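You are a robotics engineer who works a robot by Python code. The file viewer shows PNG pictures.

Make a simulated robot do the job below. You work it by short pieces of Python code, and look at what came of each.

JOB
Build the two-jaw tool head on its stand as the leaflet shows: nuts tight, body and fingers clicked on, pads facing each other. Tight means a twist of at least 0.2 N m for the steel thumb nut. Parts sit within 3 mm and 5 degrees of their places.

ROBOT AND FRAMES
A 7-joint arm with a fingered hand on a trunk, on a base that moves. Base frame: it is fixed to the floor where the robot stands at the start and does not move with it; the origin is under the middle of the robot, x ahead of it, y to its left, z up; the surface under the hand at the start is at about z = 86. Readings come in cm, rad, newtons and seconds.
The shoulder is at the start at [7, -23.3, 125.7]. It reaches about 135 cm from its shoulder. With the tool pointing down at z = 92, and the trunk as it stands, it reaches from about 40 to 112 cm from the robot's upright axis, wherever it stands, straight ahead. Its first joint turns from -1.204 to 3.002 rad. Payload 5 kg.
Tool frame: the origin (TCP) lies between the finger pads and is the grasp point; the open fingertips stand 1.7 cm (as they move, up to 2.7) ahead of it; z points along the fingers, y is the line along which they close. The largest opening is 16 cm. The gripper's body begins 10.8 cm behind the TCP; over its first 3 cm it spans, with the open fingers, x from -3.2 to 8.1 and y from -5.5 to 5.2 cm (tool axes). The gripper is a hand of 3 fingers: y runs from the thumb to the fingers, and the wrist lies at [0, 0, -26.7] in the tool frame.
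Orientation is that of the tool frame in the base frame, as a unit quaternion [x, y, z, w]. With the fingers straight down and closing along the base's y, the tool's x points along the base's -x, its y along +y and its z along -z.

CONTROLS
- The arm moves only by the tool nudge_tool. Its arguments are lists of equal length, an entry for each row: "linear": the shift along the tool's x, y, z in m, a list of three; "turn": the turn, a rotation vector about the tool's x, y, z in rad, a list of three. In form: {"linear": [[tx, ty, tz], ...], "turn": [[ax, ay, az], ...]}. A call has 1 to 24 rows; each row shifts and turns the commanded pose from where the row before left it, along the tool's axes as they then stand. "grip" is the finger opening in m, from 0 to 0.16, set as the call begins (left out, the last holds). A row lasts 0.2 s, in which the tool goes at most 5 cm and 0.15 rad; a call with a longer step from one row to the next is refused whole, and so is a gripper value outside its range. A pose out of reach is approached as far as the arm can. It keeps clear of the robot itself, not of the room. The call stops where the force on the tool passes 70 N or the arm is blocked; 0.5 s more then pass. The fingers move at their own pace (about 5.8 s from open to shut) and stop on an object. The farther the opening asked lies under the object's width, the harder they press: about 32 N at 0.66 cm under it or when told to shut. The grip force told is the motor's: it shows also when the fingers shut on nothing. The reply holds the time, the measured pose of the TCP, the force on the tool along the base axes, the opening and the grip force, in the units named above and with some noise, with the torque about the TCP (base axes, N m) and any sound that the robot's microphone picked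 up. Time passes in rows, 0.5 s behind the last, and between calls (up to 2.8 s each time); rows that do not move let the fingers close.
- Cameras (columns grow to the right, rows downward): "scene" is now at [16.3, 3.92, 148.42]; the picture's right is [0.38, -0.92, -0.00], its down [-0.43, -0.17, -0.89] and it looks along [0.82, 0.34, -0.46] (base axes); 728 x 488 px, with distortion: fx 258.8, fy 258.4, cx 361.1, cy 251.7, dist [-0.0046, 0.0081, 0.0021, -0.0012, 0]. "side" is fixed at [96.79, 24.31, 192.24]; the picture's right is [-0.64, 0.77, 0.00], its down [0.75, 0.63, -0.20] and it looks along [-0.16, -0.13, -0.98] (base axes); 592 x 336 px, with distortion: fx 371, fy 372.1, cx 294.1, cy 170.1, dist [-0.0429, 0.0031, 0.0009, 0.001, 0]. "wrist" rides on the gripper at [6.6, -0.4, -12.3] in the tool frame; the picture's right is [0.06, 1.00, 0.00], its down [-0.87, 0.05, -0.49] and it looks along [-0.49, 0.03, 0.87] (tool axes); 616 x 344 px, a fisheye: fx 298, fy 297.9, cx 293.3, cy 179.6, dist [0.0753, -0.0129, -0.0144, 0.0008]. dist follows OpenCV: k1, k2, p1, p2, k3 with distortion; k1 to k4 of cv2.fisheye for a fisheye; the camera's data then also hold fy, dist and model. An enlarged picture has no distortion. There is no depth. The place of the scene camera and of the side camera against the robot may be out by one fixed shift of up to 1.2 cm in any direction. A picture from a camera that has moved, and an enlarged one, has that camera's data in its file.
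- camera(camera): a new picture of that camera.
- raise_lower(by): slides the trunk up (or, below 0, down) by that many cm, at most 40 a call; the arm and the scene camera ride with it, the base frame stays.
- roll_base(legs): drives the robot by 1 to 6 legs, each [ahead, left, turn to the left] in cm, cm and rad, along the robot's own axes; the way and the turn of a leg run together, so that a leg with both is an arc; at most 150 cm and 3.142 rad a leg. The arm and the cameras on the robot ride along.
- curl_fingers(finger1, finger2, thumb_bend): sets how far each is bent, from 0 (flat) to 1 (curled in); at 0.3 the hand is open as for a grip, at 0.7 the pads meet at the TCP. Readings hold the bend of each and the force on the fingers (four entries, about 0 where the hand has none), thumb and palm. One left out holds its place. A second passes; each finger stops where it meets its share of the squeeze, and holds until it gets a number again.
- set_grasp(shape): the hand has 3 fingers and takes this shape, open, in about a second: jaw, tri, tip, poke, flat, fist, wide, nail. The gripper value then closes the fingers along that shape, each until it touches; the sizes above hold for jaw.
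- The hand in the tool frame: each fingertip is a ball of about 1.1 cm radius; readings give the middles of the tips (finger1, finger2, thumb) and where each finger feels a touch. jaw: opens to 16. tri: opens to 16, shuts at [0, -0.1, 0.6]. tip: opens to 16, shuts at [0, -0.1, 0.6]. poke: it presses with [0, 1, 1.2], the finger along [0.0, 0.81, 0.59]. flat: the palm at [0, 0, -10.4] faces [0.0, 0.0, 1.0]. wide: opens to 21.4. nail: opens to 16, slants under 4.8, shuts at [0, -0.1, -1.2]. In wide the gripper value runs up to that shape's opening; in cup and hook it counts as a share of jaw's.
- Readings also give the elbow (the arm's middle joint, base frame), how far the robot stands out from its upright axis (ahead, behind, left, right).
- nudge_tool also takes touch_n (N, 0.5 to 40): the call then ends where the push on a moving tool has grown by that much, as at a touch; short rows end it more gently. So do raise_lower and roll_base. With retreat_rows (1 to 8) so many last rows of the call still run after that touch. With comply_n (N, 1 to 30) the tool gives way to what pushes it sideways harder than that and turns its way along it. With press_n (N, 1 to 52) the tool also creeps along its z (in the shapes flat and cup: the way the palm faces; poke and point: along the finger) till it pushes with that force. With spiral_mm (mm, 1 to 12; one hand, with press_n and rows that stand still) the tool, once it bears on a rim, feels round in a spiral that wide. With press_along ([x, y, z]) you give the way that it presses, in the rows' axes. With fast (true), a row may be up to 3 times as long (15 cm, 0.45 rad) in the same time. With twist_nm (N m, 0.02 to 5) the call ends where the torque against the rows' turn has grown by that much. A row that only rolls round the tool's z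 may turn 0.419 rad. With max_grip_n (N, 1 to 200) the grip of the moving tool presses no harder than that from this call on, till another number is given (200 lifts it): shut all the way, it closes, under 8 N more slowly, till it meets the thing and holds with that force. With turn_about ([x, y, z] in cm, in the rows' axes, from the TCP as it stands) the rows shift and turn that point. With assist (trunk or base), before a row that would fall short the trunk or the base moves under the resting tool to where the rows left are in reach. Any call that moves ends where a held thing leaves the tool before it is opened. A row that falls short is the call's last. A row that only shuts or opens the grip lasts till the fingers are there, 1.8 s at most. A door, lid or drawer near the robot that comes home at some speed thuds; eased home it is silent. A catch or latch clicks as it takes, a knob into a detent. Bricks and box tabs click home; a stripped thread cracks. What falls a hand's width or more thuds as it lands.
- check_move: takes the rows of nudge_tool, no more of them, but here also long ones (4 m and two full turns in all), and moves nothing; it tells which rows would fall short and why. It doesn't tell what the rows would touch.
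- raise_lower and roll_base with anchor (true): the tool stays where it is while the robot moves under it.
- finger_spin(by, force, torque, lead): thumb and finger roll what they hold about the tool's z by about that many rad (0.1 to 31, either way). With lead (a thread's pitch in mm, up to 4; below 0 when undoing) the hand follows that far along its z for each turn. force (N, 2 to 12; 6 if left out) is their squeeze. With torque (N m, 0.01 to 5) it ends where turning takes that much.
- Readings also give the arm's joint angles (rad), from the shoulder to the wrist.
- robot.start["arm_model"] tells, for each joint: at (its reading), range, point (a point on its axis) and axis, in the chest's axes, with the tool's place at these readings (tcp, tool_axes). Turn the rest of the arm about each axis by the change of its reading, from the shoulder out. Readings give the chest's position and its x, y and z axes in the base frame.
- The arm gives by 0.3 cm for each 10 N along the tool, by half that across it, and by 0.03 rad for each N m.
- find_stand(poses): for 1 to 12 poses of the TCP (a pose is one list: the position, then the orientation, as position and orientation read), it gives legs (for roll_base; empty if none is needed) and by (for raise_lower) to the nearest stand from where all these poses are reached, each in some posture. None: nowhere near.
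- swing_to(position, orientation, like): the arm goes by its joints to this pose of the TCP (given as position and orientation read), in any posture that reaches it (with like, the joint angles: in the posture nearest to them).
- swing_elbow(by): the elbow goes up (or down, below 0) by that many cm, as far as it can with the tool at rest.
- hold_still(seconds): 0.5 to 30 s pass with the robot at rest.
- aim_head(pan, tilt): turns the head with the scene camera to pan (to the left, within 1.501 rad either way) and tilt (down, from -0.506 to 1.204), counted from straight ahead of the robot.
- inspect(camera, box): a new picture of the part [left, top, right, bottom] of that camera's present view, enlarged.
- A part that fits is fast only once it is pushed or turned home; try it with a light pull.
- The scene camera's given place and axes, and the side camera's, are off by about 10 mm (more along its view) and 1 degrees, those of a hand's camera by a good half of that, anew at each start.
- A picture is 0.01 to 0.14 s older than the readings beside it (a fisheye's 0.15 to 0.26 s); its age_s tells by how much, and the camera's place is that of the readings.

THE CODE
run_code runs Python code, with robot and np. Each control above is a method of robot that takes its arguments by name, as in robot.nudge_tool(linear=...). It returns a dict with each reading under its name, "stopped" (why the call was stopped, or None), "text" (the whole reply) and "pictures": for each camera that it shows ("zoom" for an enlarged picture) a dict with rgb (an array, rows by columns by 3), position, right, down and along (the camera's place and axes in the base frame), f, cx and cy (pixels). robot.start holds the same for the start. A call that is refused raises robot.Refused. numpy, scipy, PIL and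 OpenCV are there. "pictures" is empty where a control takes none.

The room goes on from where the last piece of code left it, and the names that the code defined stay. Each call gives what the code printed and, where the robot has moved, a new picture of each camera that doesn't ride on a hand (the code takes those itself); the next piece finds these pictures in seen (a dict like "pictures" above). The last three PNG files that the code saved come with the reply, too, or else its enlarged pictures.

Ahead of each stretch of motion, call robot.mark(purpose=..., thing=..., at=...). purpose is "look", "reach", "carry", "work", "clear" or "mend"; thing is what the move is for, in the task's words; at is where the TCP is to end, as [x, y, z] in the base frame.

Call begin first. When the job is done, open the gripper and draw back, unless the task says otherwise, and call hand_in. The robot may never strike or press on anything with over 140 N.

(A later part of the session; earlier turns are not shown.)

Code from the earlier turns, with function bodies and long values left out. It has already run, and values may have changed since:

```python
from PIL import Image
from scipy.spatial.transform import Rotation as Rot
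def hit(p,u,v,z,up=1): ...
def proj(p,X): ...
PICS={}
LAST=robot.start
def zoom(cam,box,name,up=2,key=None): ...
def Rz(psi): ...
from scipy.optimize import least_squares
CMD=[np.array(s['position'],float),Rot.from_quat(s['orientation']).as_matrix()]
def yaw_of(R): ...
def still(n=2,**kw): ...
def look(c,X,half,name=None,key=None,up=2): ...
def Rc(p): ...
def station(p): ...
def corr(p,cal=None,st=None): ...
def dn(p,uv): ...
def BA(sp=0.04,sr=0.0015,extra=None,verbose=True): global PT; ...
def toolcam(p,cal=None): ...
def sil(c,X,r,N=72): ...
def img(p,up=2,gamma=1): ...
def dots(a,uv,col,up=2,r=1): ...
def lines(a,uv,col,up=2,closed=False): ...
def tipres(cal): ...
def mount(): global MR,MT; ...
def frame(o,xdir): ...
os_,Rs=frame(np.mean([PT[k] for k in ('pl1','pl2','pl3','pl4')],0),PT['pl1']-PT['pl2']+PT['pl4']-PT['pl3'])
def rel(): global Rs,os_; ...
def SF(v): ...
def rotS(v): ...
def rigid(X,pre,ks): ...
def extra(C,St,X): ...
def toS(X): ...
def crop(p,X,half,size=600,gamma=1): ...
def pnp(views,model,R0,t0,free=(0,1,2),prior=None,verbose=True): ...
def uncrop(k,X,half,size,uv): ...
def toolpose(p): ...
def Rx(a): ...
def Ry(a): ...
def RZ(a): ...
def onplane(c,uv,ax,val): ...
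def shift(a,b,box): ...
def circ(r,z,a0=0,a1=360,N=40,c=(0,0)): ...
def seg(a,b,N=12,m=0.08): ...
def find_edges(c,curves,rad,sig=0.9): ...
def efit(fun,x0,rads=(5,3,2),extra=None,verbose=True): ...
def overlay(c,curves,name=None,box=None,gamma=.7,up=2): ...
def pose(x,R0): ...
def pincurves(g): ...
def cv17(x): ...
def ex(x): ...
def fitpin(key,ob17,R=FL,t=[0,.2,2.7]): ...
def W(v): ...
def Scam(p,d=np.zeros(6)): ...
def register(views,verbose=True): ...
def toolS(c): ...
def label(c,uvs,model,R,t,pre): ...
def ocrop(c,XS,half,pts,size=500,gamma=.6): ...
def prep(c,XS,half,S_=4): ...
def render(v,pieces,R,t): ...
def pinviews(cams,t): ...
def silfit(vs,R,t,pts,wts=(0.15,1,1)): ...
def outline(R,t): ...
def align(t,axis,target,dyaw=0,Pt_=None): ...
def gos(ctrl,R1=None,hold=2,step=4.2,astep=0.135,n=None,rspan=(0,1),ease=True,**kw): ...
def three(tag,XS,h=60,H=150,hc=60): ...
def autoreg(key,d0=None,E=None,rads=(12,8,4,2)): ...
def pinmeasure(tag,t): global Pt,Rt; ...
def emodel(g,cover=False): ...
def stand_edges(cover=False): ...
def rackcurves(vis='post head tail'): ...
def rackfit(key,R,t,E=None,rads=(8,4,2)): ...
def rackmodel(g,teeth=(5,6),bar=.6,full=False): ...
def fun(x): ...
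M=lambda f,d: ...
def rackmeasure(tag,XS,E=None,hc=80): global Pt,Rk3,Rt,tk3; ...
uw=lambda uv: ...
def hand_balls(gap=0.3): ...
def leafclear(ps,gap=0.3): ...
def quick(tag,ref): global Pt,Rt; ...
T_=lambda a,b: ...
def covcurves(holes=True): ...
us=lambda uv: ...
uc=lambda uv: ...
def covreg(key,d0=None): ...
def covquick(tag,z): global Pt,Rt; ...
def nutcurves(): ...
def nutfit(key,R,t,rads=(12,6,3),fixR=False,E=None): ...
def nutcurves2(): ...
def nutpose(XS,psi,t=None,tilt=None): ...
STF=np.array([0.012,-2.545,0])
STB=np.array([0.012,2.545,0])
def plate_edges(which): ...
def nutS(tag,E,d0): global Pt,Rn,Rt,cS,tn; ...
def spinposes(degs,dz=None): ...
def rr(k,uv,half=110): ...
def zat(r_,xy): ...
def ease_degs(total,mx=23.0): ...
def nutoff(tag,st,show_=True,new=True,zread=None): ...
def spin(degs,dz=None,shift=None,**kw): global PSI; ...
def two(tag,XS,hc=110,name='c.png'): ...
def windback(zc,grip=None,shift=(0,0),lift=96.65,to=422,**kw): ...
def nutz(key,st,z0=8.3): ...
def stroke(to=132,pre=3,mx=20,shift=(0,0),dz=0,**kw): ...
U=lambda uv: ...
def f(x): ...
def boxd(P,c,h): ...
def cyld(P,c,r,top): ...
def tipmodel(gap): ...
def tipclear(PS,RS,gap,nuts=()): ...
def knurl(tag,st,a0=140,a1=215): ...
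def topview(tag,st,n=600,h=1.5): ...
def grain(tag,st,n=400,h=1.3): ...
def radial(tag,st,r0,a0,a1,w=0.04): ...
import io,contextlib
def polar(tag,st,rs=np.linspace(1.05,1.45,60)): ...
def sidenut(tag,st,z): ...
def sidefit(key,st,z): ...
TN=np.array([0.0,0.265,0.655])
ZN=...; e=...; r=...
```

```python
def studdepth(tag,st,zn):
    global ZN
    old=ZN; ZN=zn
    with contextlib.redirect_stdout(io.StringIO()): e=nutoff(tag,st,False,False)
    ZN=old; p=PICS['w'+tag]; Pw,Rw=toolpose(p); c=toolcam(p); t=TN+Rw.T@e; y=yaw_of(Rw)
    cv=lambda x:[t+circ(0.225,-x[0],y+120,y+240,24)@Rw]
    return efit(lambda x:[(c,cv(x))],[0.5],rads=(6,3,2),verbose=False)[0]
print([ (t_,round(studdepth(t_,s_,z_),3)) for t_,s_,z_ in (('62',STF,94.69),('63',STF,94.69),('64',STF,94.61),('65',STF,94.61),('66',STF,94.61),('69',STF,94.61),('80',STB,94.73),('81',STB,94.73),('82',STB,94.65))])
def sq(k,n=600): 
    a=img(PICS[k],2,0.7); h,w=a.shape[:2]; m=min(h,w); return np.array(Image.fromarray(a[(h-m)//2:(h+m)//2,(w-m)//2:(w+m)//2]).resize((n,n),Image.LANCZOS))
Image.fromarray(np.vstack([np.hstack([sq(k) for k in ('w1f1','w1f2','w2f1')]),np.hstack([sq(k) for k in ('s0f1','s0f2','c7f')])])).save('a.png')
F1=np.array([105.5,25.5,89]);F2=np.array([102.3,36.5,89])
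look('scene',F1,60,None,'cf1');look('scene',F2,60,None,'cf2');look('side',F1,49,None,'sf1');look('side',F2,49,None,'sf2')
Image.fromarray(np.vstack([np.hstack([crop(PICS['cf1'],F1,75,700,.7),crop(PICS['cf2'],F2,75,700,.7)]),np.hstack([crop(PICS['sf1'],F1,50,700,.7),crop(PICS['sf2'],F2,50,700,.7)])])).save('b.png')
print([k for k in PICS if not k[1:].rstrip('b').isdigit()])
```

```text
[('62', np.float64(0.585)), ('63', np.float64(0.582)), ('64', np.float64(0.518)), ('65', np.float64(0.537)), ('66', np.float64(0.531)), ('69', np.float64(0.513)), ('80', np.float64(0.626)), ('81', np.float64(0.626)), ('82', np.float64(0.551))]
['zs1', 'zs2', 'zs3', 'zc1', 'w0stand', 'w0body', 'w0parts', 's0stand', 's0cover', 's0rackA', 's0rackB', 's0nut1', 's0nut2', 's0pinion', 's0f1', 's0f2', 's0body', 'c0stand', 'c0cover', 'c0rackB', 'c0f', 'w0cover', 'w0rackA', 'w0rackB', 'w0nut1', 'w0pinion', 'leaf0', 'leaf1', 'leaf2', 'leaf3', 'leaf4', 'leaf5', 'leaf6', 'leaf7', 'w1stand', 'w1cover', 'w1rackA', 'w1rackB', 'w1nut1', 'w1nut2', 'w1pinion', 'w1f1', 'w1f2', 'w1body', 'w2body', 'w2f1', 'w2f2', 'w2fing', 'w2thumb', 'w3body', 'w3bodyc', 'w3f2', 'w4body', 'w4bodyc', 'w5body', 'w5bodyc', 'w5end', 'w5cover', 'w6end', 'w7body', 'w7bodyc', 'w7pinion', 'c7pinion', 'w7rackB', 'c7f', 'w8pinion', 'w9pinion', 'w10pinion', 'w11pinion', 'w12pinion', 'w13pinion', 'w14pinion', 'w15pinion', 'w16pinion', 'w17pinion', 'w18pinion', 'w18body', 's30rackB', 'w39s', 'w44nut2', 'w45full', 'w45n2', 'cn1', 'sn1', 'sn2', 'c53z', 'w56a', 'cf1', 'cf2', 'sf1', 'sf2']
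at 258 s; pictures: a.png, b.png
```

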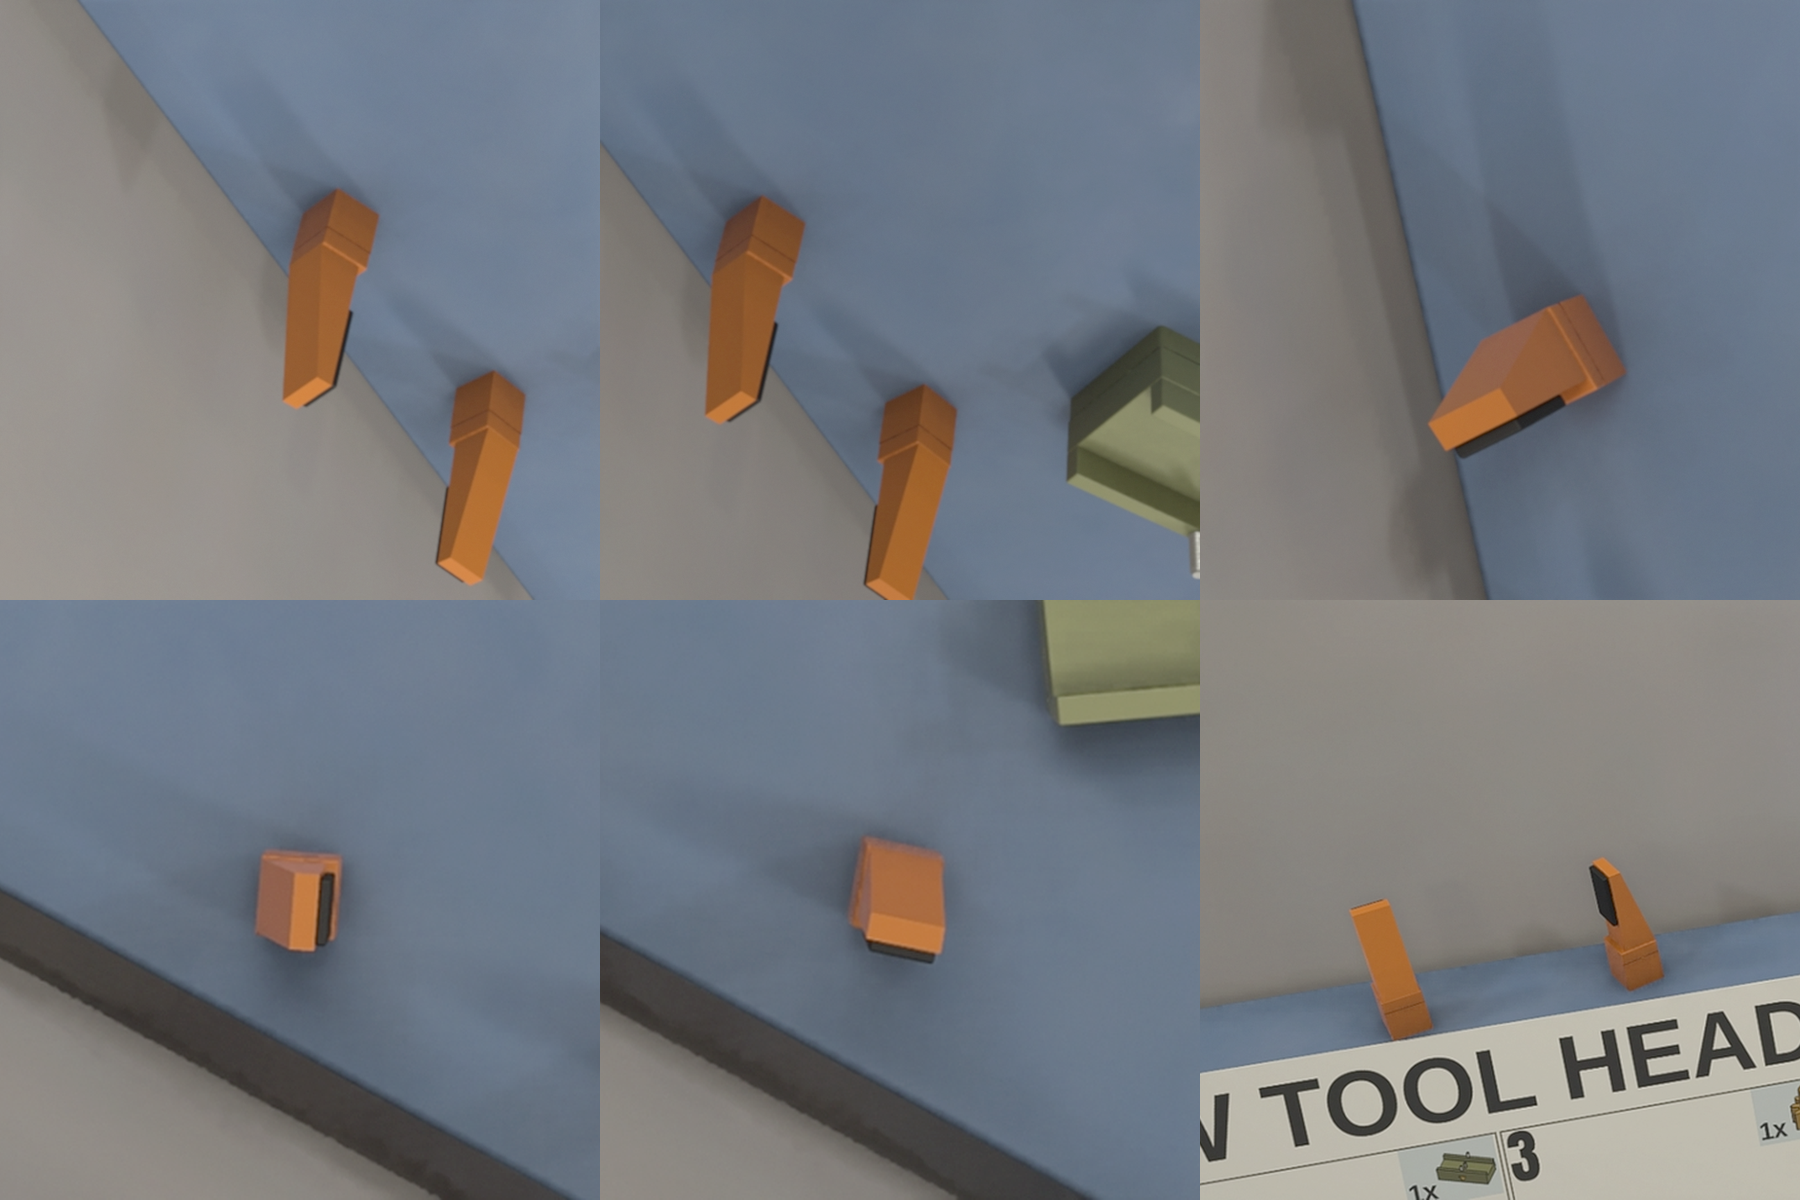

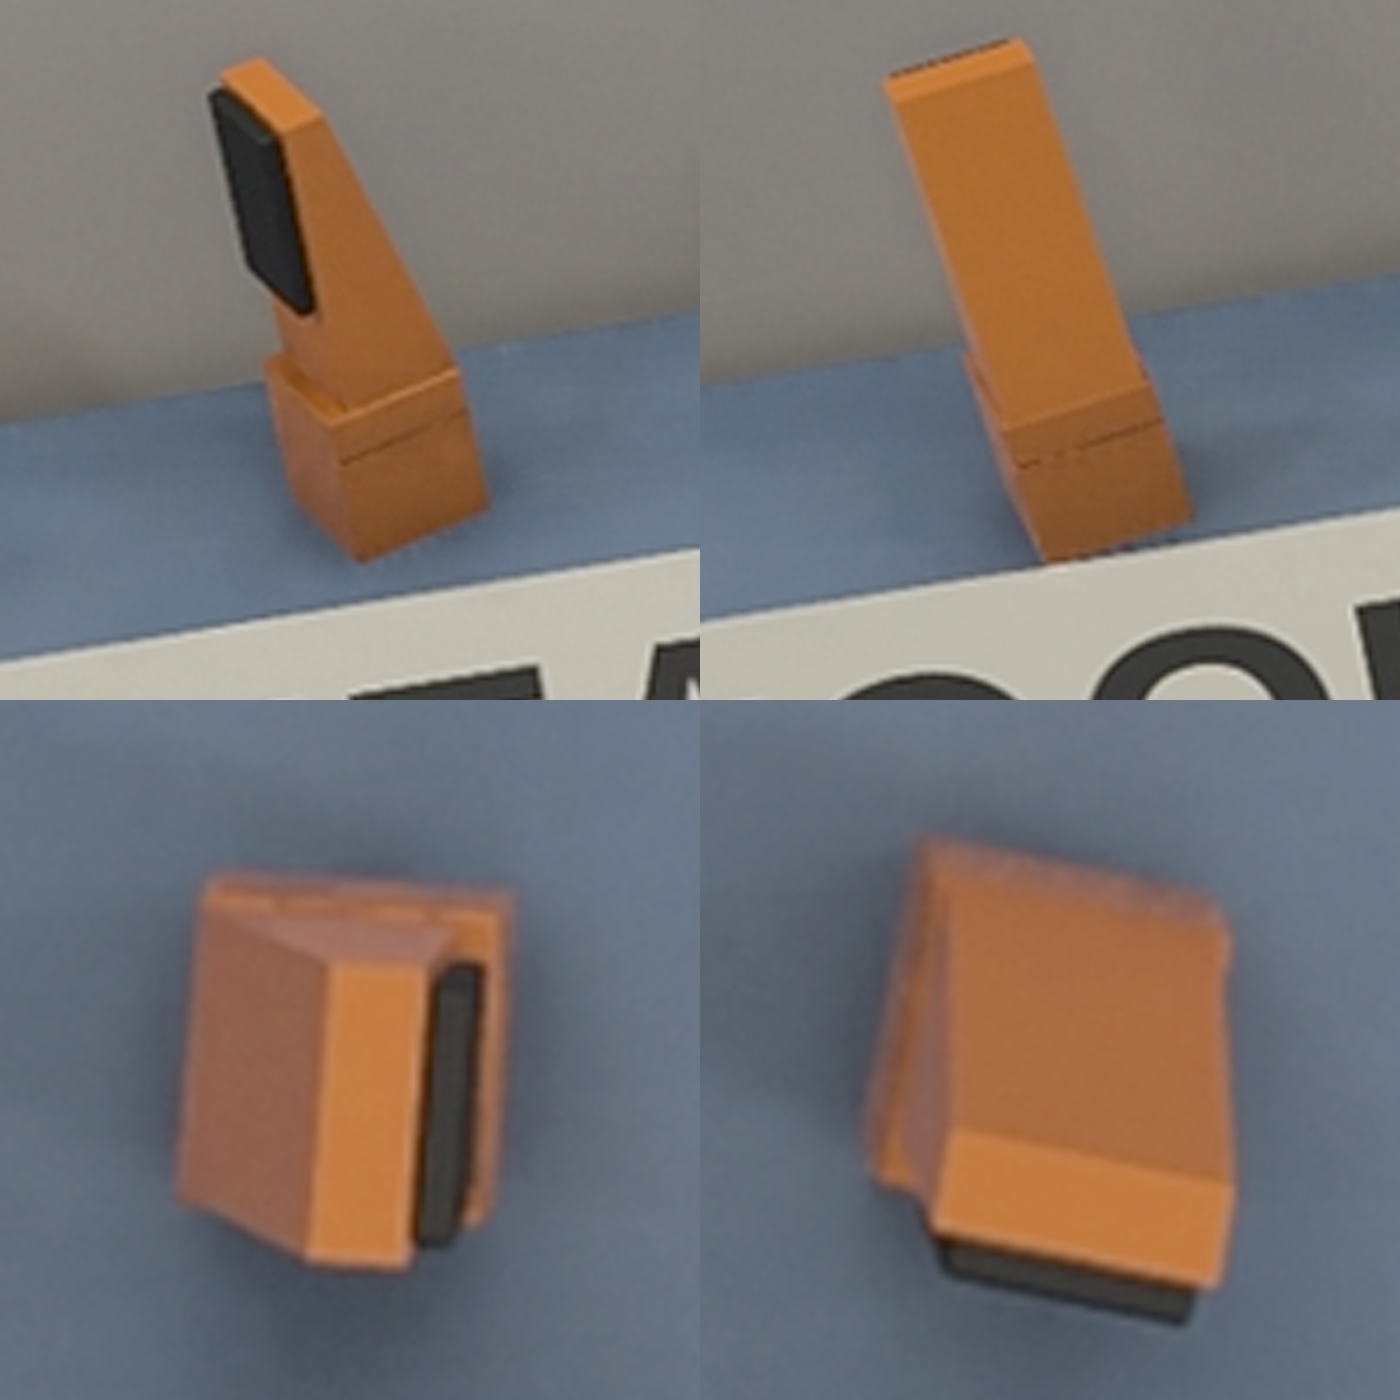

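```python
def fmodel(g):
    a,b,hb,w,uf,ub,H,up,wp,z0,z1=g; m={}
    for s,n in ((1,'+'),(-1,'-')):
        m['tp'+n]=[uf,s*w,H]; m['tb'+n]=[ub,s*w,H]; m['pt'+n]=[up,s*wp,z1]; m['pb'+n]=[up,s*wp,z0]
        m['sp'+n]=[a,s*b,hb]; m['sb'+n]=[-a,s*b,hb]; m['bp'+n]=[a,s*b,0]; m['bb'+n]=[-a,s*b,0]; m['rp'+n]=[uf,s*w,hb]; m['rb'+n]=[-a,s*w,hb]
    return {k:np.array(v,float) for k,v in m.items()}
OB={'cf1':(0,F1,75,{'tp-':(221,77),'tb-':(261,58),'tb+':(326,118),'tp+':(285,139),'pt-':(208,94),'pt+':(264,147),'pb-':(247,268),'pb+':(301,318),'sp-':(267,362),'sp+':(331,427),'sb+':(459,373),'bp+':(361,565),'bb+':(492,509),'bp-':(297,503),'rp+':(345,412)}),
 'sf1':(0,F1,50,{'tb+':(327,261),'tp+':(429,266),'tp-':(410,567),'tb-':(307,561),'pt+':(474,283),'pt-':(457,547),'sb+':(203,194),'sp+':(504,213),'sp-':(484,526),'bb+':(210,172),'bp+':(519,191)}),
 'cf2':(1,F2,75,{'tp+':(185,79),'tp-':(321,38),'tb-':(334,60),'tb+':(199,101),'sb+':(304,433),'sb-':(452,382),'sp+':(264,356),'bb-':(496,516)}),
 'sf2':(1,F2,50,{'tb-':(253,428),'tb+':(536,488),'tp+':(518,588),'tp-':(232,527),'pt-':(243,572),'pt+':(490,624),'sb-':(238,170),'sb+':(531,232),'sp-':(174,482),'bb-':(225,138)})}
def f(x):
    m=fmodel(x[:11]); o=[]
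    for k,(i,F,h,ob) in OB.items():
        p_=x[11+4*i:15+4*i]; c=corr(PICS[k])
        o.append((proj(c,[RZ(p_[3])@m[n]+p_[:3] for n in ob])-[dn(PICS[k],uncrop(k,F,h,700,uv)) for uv in ob.values()]).ravel())
    return np.concatenate(o)
r_=least_squares(f,[1,1,2.4,.95,.7,0,7,1,.85,4,6.8,105.5,25.5,86,130,102.3,36.5,86,35]); print(r_.x,np.sqrt((r_.fun**2).mean()))
FG=r_.x[:11]; FM=fmodel(FG); FP=[r_.x[11:15],r_.x[15:19]]
print([p_[:3]@Rs[:,1] for p_ in FP],[toS(p_[:3]) for p_ in FP])
print(robot.start['arm_model'])
```

```text
[  0.999   0.974   2.329   0.901   0.703   0.086   6.923   0.971   0.793   4.024   6.796 105.619  25.456  86.26  125.665 102.352  36.561  86.318
  27.882] 0.7773551827282333
[np.float64(108.60028351824512), np.float64(107.6991572197911)] [array([-28.102,  39.26 ,  -0.461]), array([-39.642,  38.359,  -0.402])]
{'at': [2.18411, 0.56915, -1.83713, 1.94133, -1.46119, 0.49934, 1.33029], 'range': [[-1.15192, 2.96706], [-0.40143, 2.56563], [-2.56563, 2.56563], [0.03491, 2.51327], [-1.46608, 1.46608], [-2.00713, 2.00713], [-3.00197, 3.00197]], 'point': [[6.46, -14.1, 0.13], [6.46, -22.9, 0.16], [18.03, -31.95, 8.41], [47.2, -50.01, 27.97], [62.64, -10.39, 25.6], [67.08, -11.52, 17.36], [67.13, -11.55, 11.86]], 'axis': [[0.0, -1.0, 0.0034], [0.5791, -0.0028, -0.8153], [0.6867, -0.5373, 0.4896], [-0.443, 0.2247, 0.8679], [0.8488, -0.2065, 0.4867], [0.2384, 0.9712, -0.0037], [0.0077, -0.0057, -1.0]], 'slides': [False, False, False, False, False, False, False], 'tcp': [67.29, -11.67, -9.31], 'tool_axes': [[-1.0, 0.0001, -0.0077], [0.0001, 1.0, -0.0057], [0.0077, -0.0057, -1.0]]}
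at 258 s; pictures: none, as the robot has not moved
```

```python
a=zoom('scene',[100,310,220,390],'a.png',2,'cwall')
b=zoom('side',[330,260,465,336],'b.png',2,'swall')
c_=zoom('side',[0,120,135,196],'c.png',2,'swall2')
```

```text
at 258 s; pictures: a.png, b.png, c.png
```

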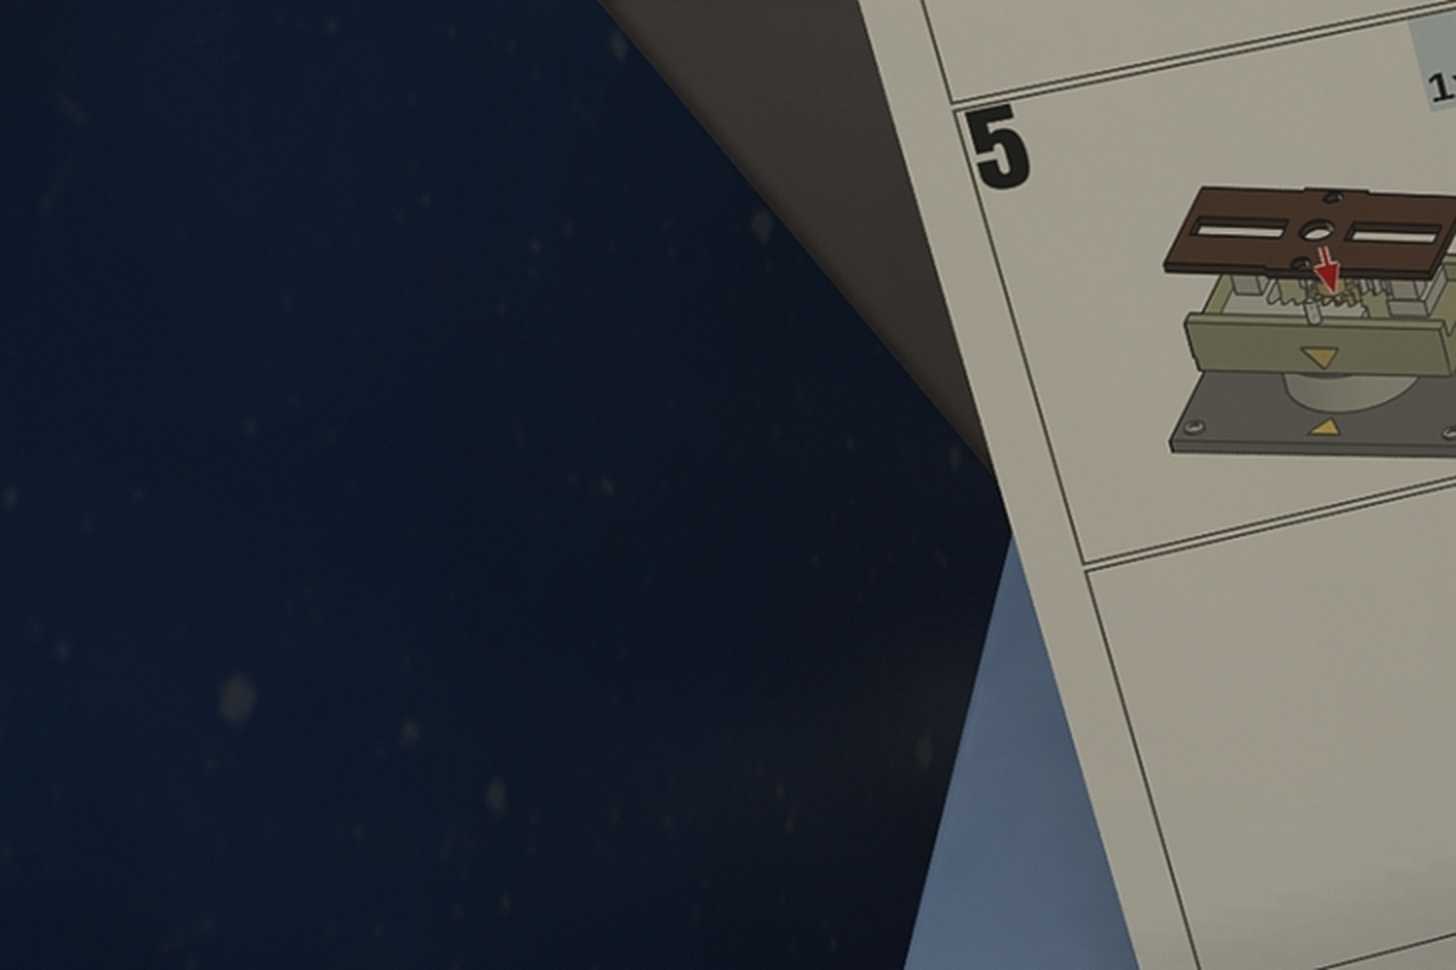

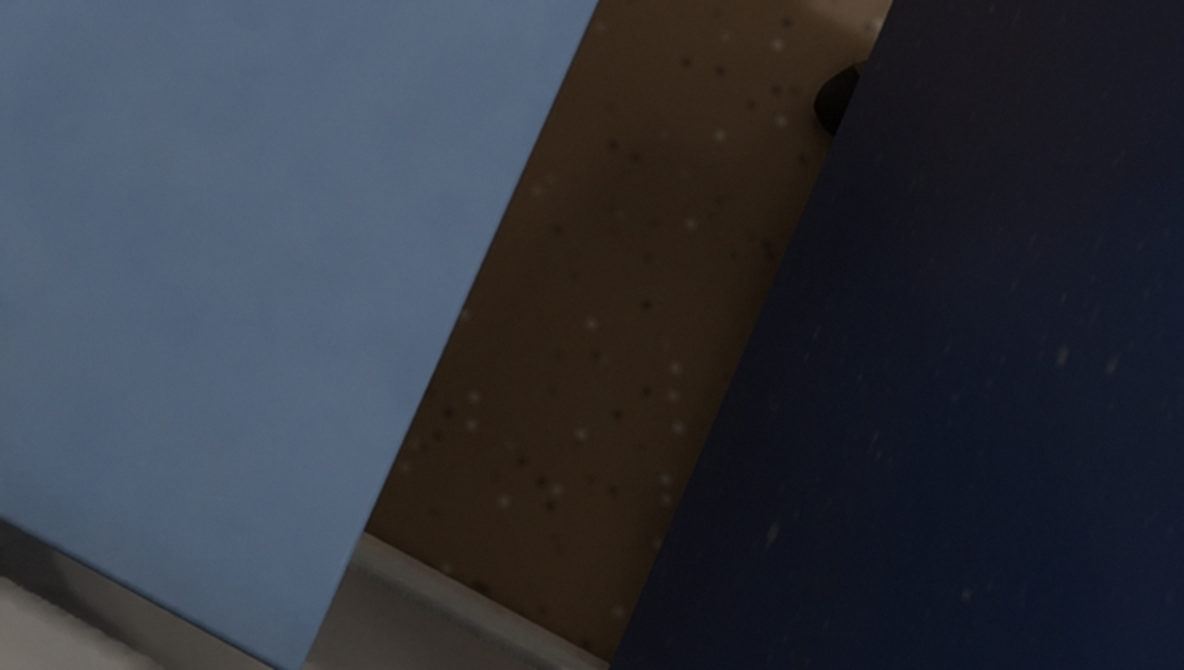

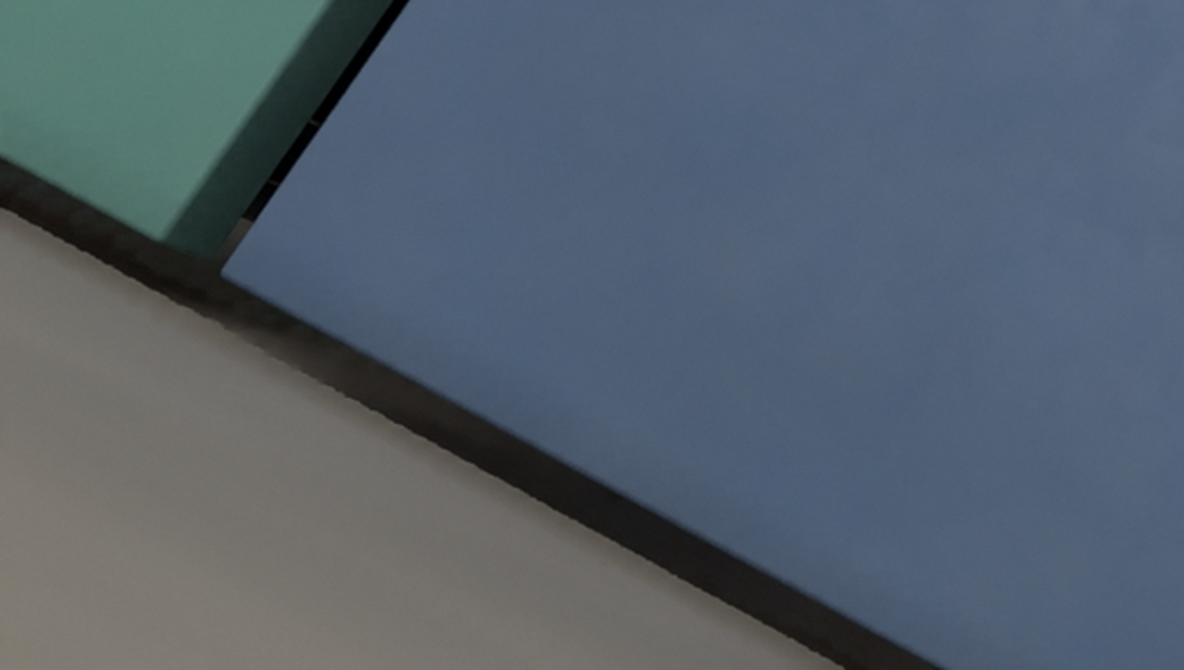

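```python
c=corr(PICS['swall']); nn=Rs[:,1]
print('skirting foot',[hit(c,*u,0,2)@nn for u in ((366,531),(606,660))],'top/wall',[hit(c,*u,8,2)@nn for u in ((352,566),(540,668))],'bench edge',[hit(c,*u,86.2,2)@nn for u in ((0,516),(275,668))],'shadow',[hit(c,*u,84,2)@nn for u in ((0,575),(165,668))])
c=corr(PICS['swall2']); print('bench edge',[hit(c,*u,86.2,2)@nn for u in ((222,272),(945,668))],'shadow',[hit(c,*u,84,2)@nn for u in ((300,372),(845,668))])
zoom('scene',[330,100,480,290],'a.png',2,'carm')
c=corr(PICS['carm']); a=img(c,2,.7); P=np.array(LAST['position'])
for h in range(0,60,5): dots(a,proj(c,P+circ(5,h,0,360,40)),(255,0,60),2,1.2)
Image.fromarray(a).save('a.png')
```

```text
skirting foot [np.float64(112.78185831341038), np.float64(112.77786093244113)] top/wall [np.float64(114.25863042044344), np.float64(114.28811665760922)] bench edge [np.float64(112.15852030796478), np.float64(112.22524794299657)] shadow [np.float64(114.01375952827061), np.float64(114.0948220426866)]
bench edge [np.float64(112.01508536083037), np.float64(112.10639070502658)] shadow [np.float64(114.0272695592312), np.float64(113.9881909991861)]
at 258 s; pictures: a.png
```

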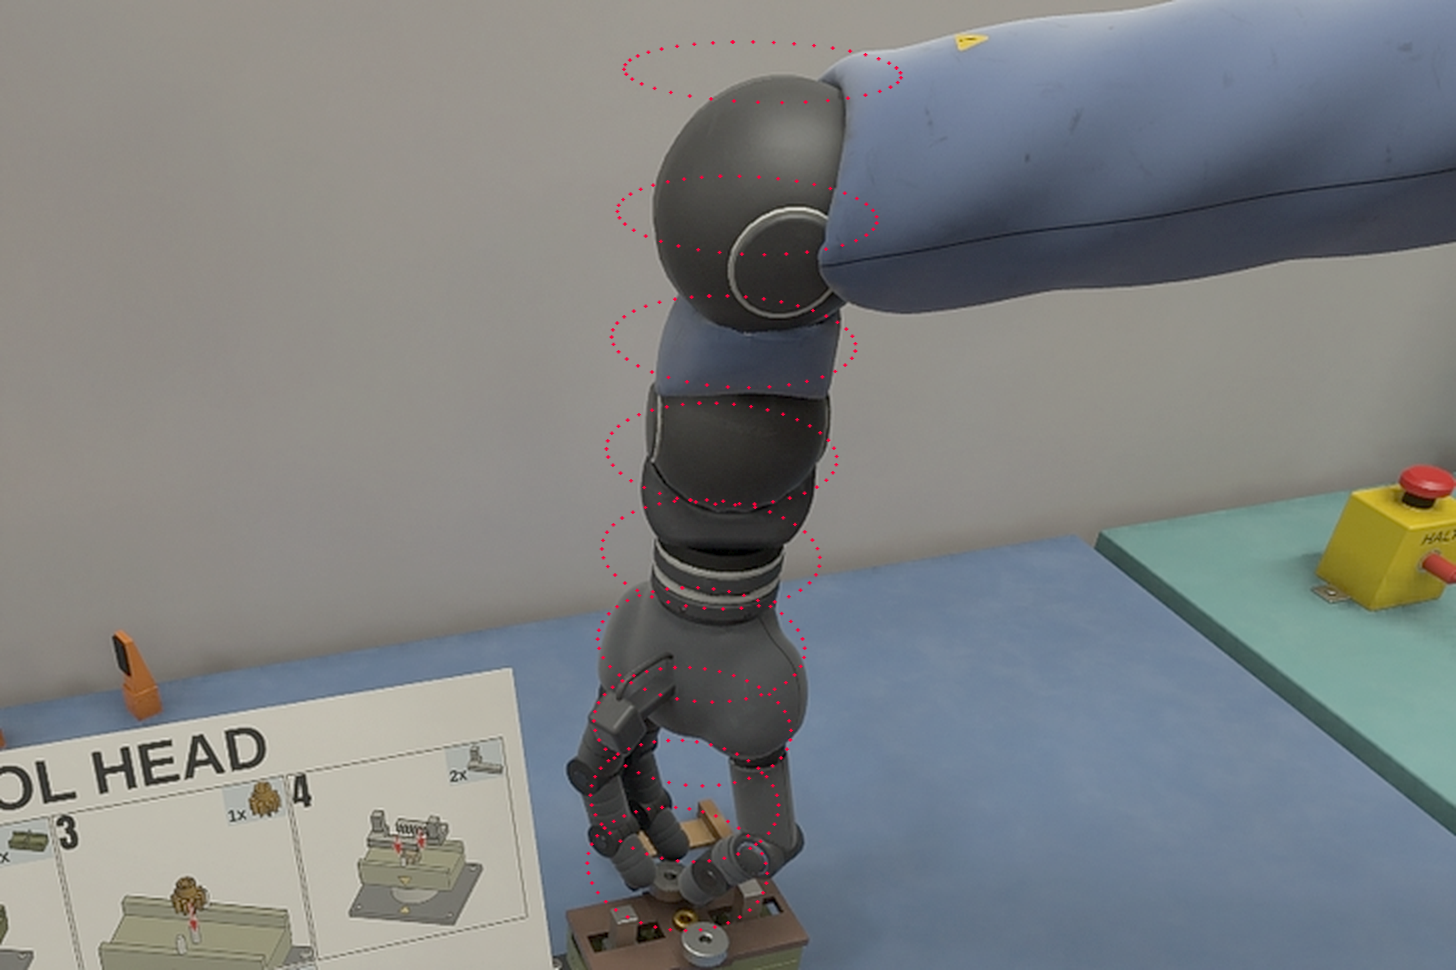

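```python
def tooloverlay(key):
    p=PICS[key]; c=corr(p); R=Rot.from_quat(p['q']).as_matrix(); P=p['tcp']; a=img(c,2,.7)
    for x in (-3.2,-5,-6.7):
        dots(a,proj(c,P+seg([x,0,-8],[x,0,-18],11,0)@R.T),(255,0,60),2,2)
    dots(a,proj(c,P+seg([0,0,0],[0,0,-18],19,0)@R.T),(0,255,60),2,2)
    return a
zoom('side',[190,40,290,120],None,2,'shand')
Image.fromarray(tooloverlay('c74')).save('a.png'); Image.fromarray(tooloverlay('shand')).save('b.png'); Image.fromarray(tooloverlay('s65')).save('c.png')
```

```text
at 258 s; pictures: a.png, b.png, c.png
```

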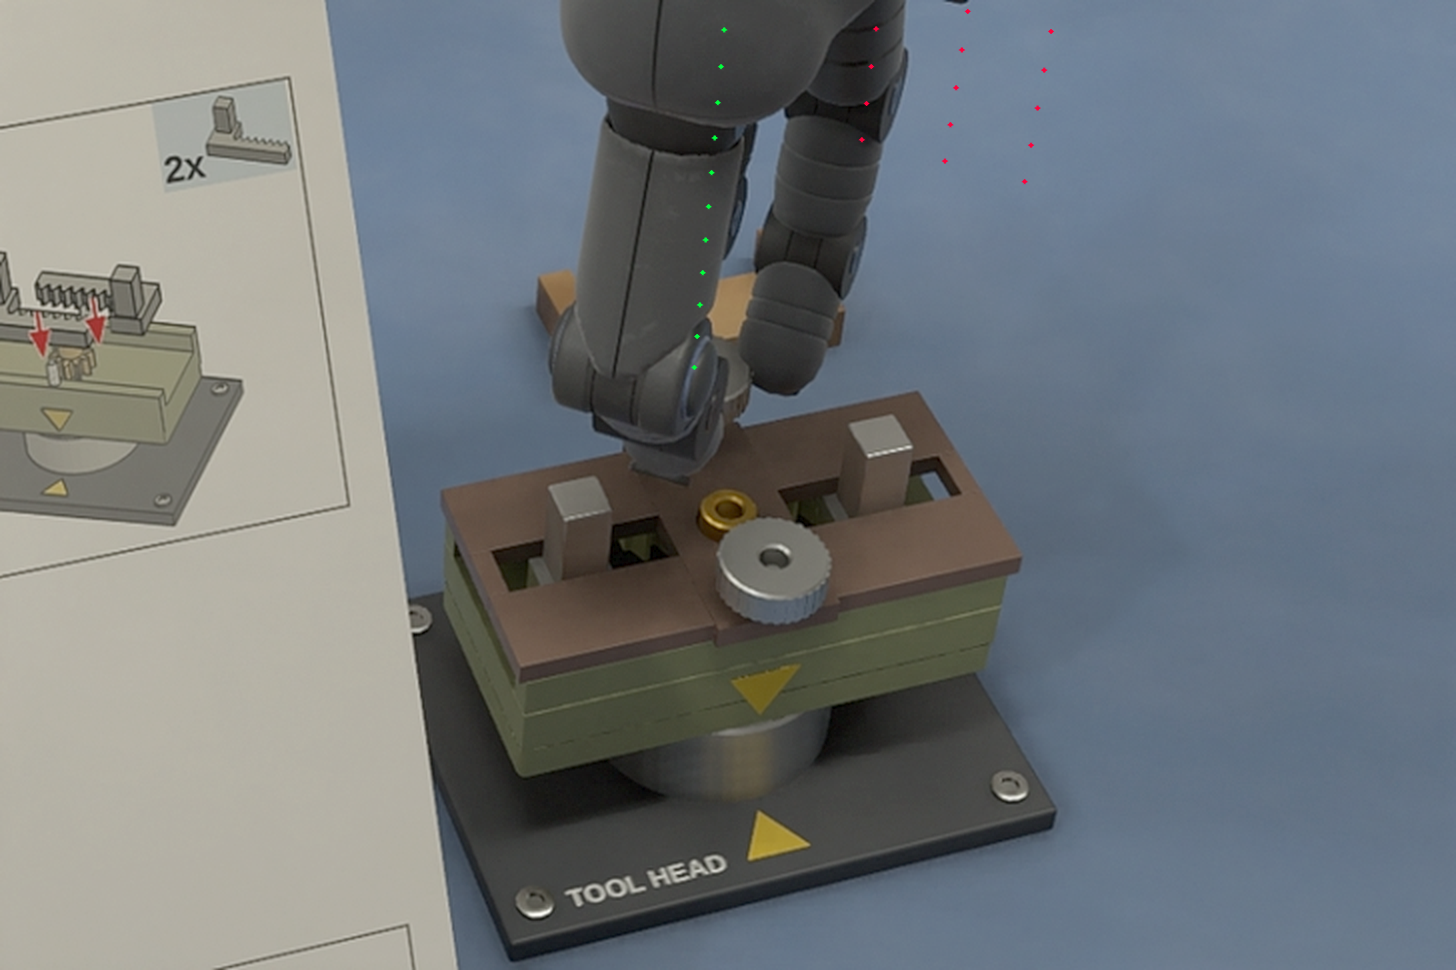

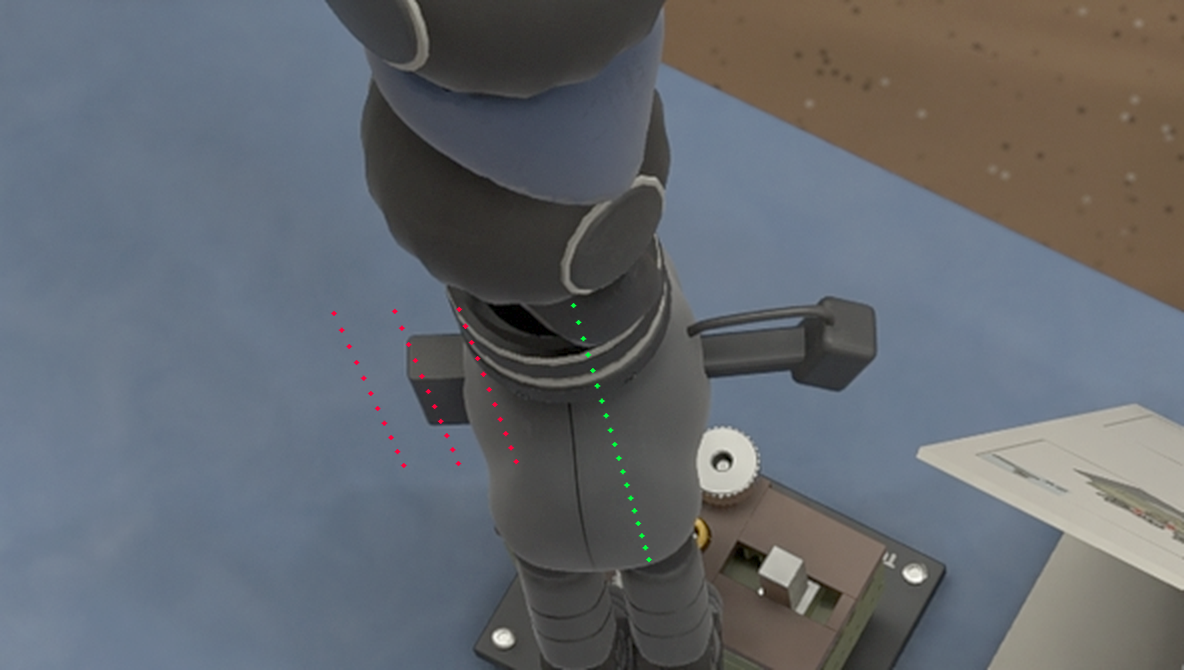

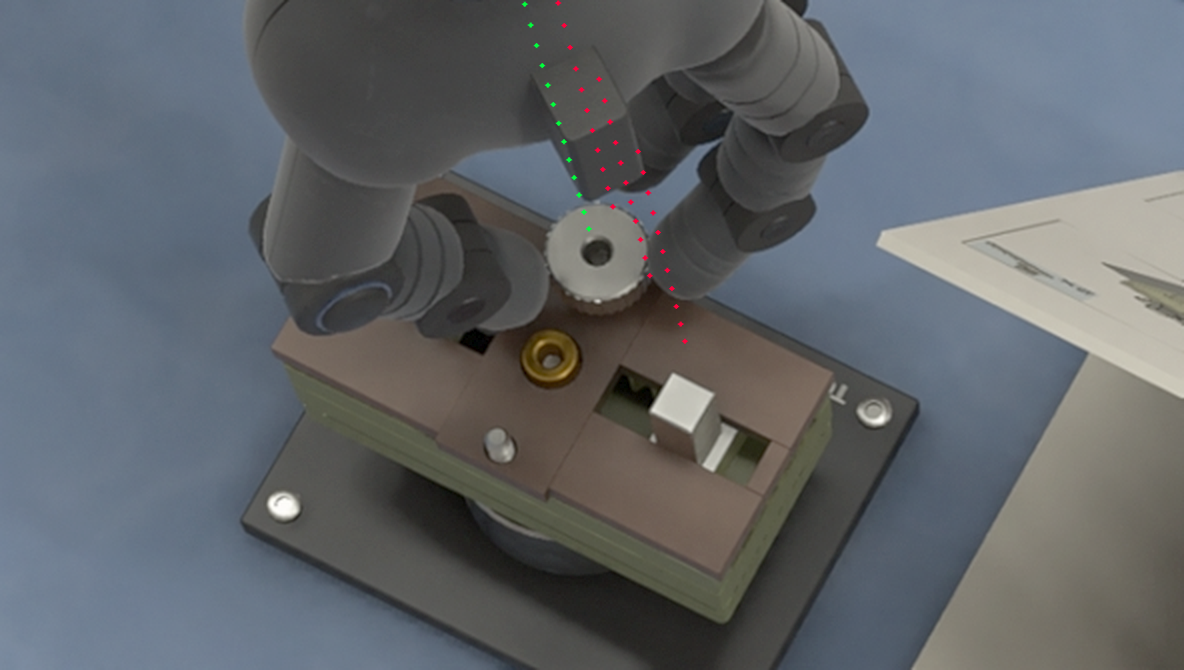

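```python
for gap,psis in ((2.1,(294,290,286,282)),(1.3,(290,282,276,272,268))):
    for ps_ in psis:
        RS=Rs.T@Rz(ps_); PS=STB+[0,0,7.95]-RS@[0,.27,.57]
        print(gap,ps_,' '.join('%s %.2f'%kv for kv in tipclear(PS,RS,gap,[STF]).items() if kv[1]<1))
r=windback(95.82,grip=0.019,lift=96.45)
e=nutoff('83',STB,show_=False)
if not r['stopped'] and np.linalg.norm(e[:2])<0.25:
    r=stroke(to=245,mx=16,shift=e[:2]*0.3,dz=-0.08,grip=0.007,twist_nm=0.07)
    ZN=94.61; e=nutoff('84',STB); two('84',STB+[0,0,8.5]); print(studdepth('83',STB,94.65),studdepth('84',STB,94.61))
```

```text
2.1 294 F1post -0.03 F1hub 0.61 F2post 0.98 F2hub -0.09 F2nut 0.07
2.1 290 F1post 0.14 F1hub 0.48 F1nut 0.82 F2post 0.84 F2hub 0.00 F2nut 0.17
2.1 286 F1post 0.32 F1hub 0.35 F1nut 0.63 F2post 0.70 F2hub 0.11 F2nut 0.30
2.1 282 F1post 0.50 F1hub 0.22 F1nut 0.46 F2post 0.56 F2hub 0.23 F2nut 0.45
1.3 290 F1post 0.20 F1hub 0.62 F2post 0.80 F2hub 0.16 F2nut 0.43
1.3 282 F1post 0.50 F1hub 0.38 F1nut 0.69 F2post 0.56 F2hub 0.39 F2nut 0.68
1.3 276 F1post 0.68 F1hub 0.21 F1nut 0.49 F2post 0.34 F2hub 0.57 F2nut 0.93
1.3 272 F1post 0.79 F1hub 0.11 F1nut 0.37 F2post 0.19 F2hub 0.69
1.3 268 F1post 0.90 F1hub 0.01 F1nut 0.28 F2post 0.05 F2hub 0.81
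time: 262.1 | wrist_force: [0.2, 0.3, 0.3] | torque: [-0.03, 0.0, 0.01] | finger_gap: 1.81 | gripper_force: 0.1 | finger forces: [0.0, 0.0, 0.0, 0.0, 0.0, 0.0] | fingertips: [[1.5, 2.07, 0.67], [-1.54, 1.95, 0.55], [0.07, -2.12, 0.51]] | joint angles: [2.243, 0.949, -2.295, 2.231, -1.243, 0.175, -2.693] | joints allow a turn about the tool's z of: [5.585, -0.175]
  pos [75.18 -9.49 95.75] yaw 61.75 zax [ 0.021 -0.015 -1.   ] | pos-cmd [ 0.001 -0.083 -0.07 ] rot-cmd(deg) [-0.177  0.123 -0.252]
   nut in tool [0.048 0.232 1.106] against grip point (S axes) [-0.049  0.014 -0.452]
time: 265.8 | wrist_force: [-1.6, 0.9, 3.1] | torque: [0.02, 0.05, 0.0] | finger_gap: 1.09 | gripper_force: 6.9 | finger forces: [0.2, 3.3, 0.0, 0.0, 1.4, 0.0] | fingertips: [[1.51, 1.3, 0.43], [-1.45, 1.6, 0.64], [0.02, -1.31, 0.31]] | touch: [-, [-0.93, 1.3, 1.56], [-0.12, -0.85, 1.35]] | joint angles: [2.169, 0.983, -2.196, 2.187, -1.314, 0.215, -0.171] | joints allow a turn about the tool's z of: [3.142, -2.793] | stopped in row 15: the torque grew by the amount asked; the commanded pose is now the measured one
  pos [75.77 -9.63 95.97] yaw 274.30 zax [-0.022 -0.012 -1.   ] | pos-cmd [0.085 0.014 0.23 ] rot-cmd(deg) [-0.629 -0.07  29.304]
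   nut in tool [-0.197  0.309  1.367] against grip point (S axes) [-0.197 -0.037 -0.712]
0.5479620927047487 0.5159579465964612
at 266 s; pictures: scene, side, a.png, c.png
```

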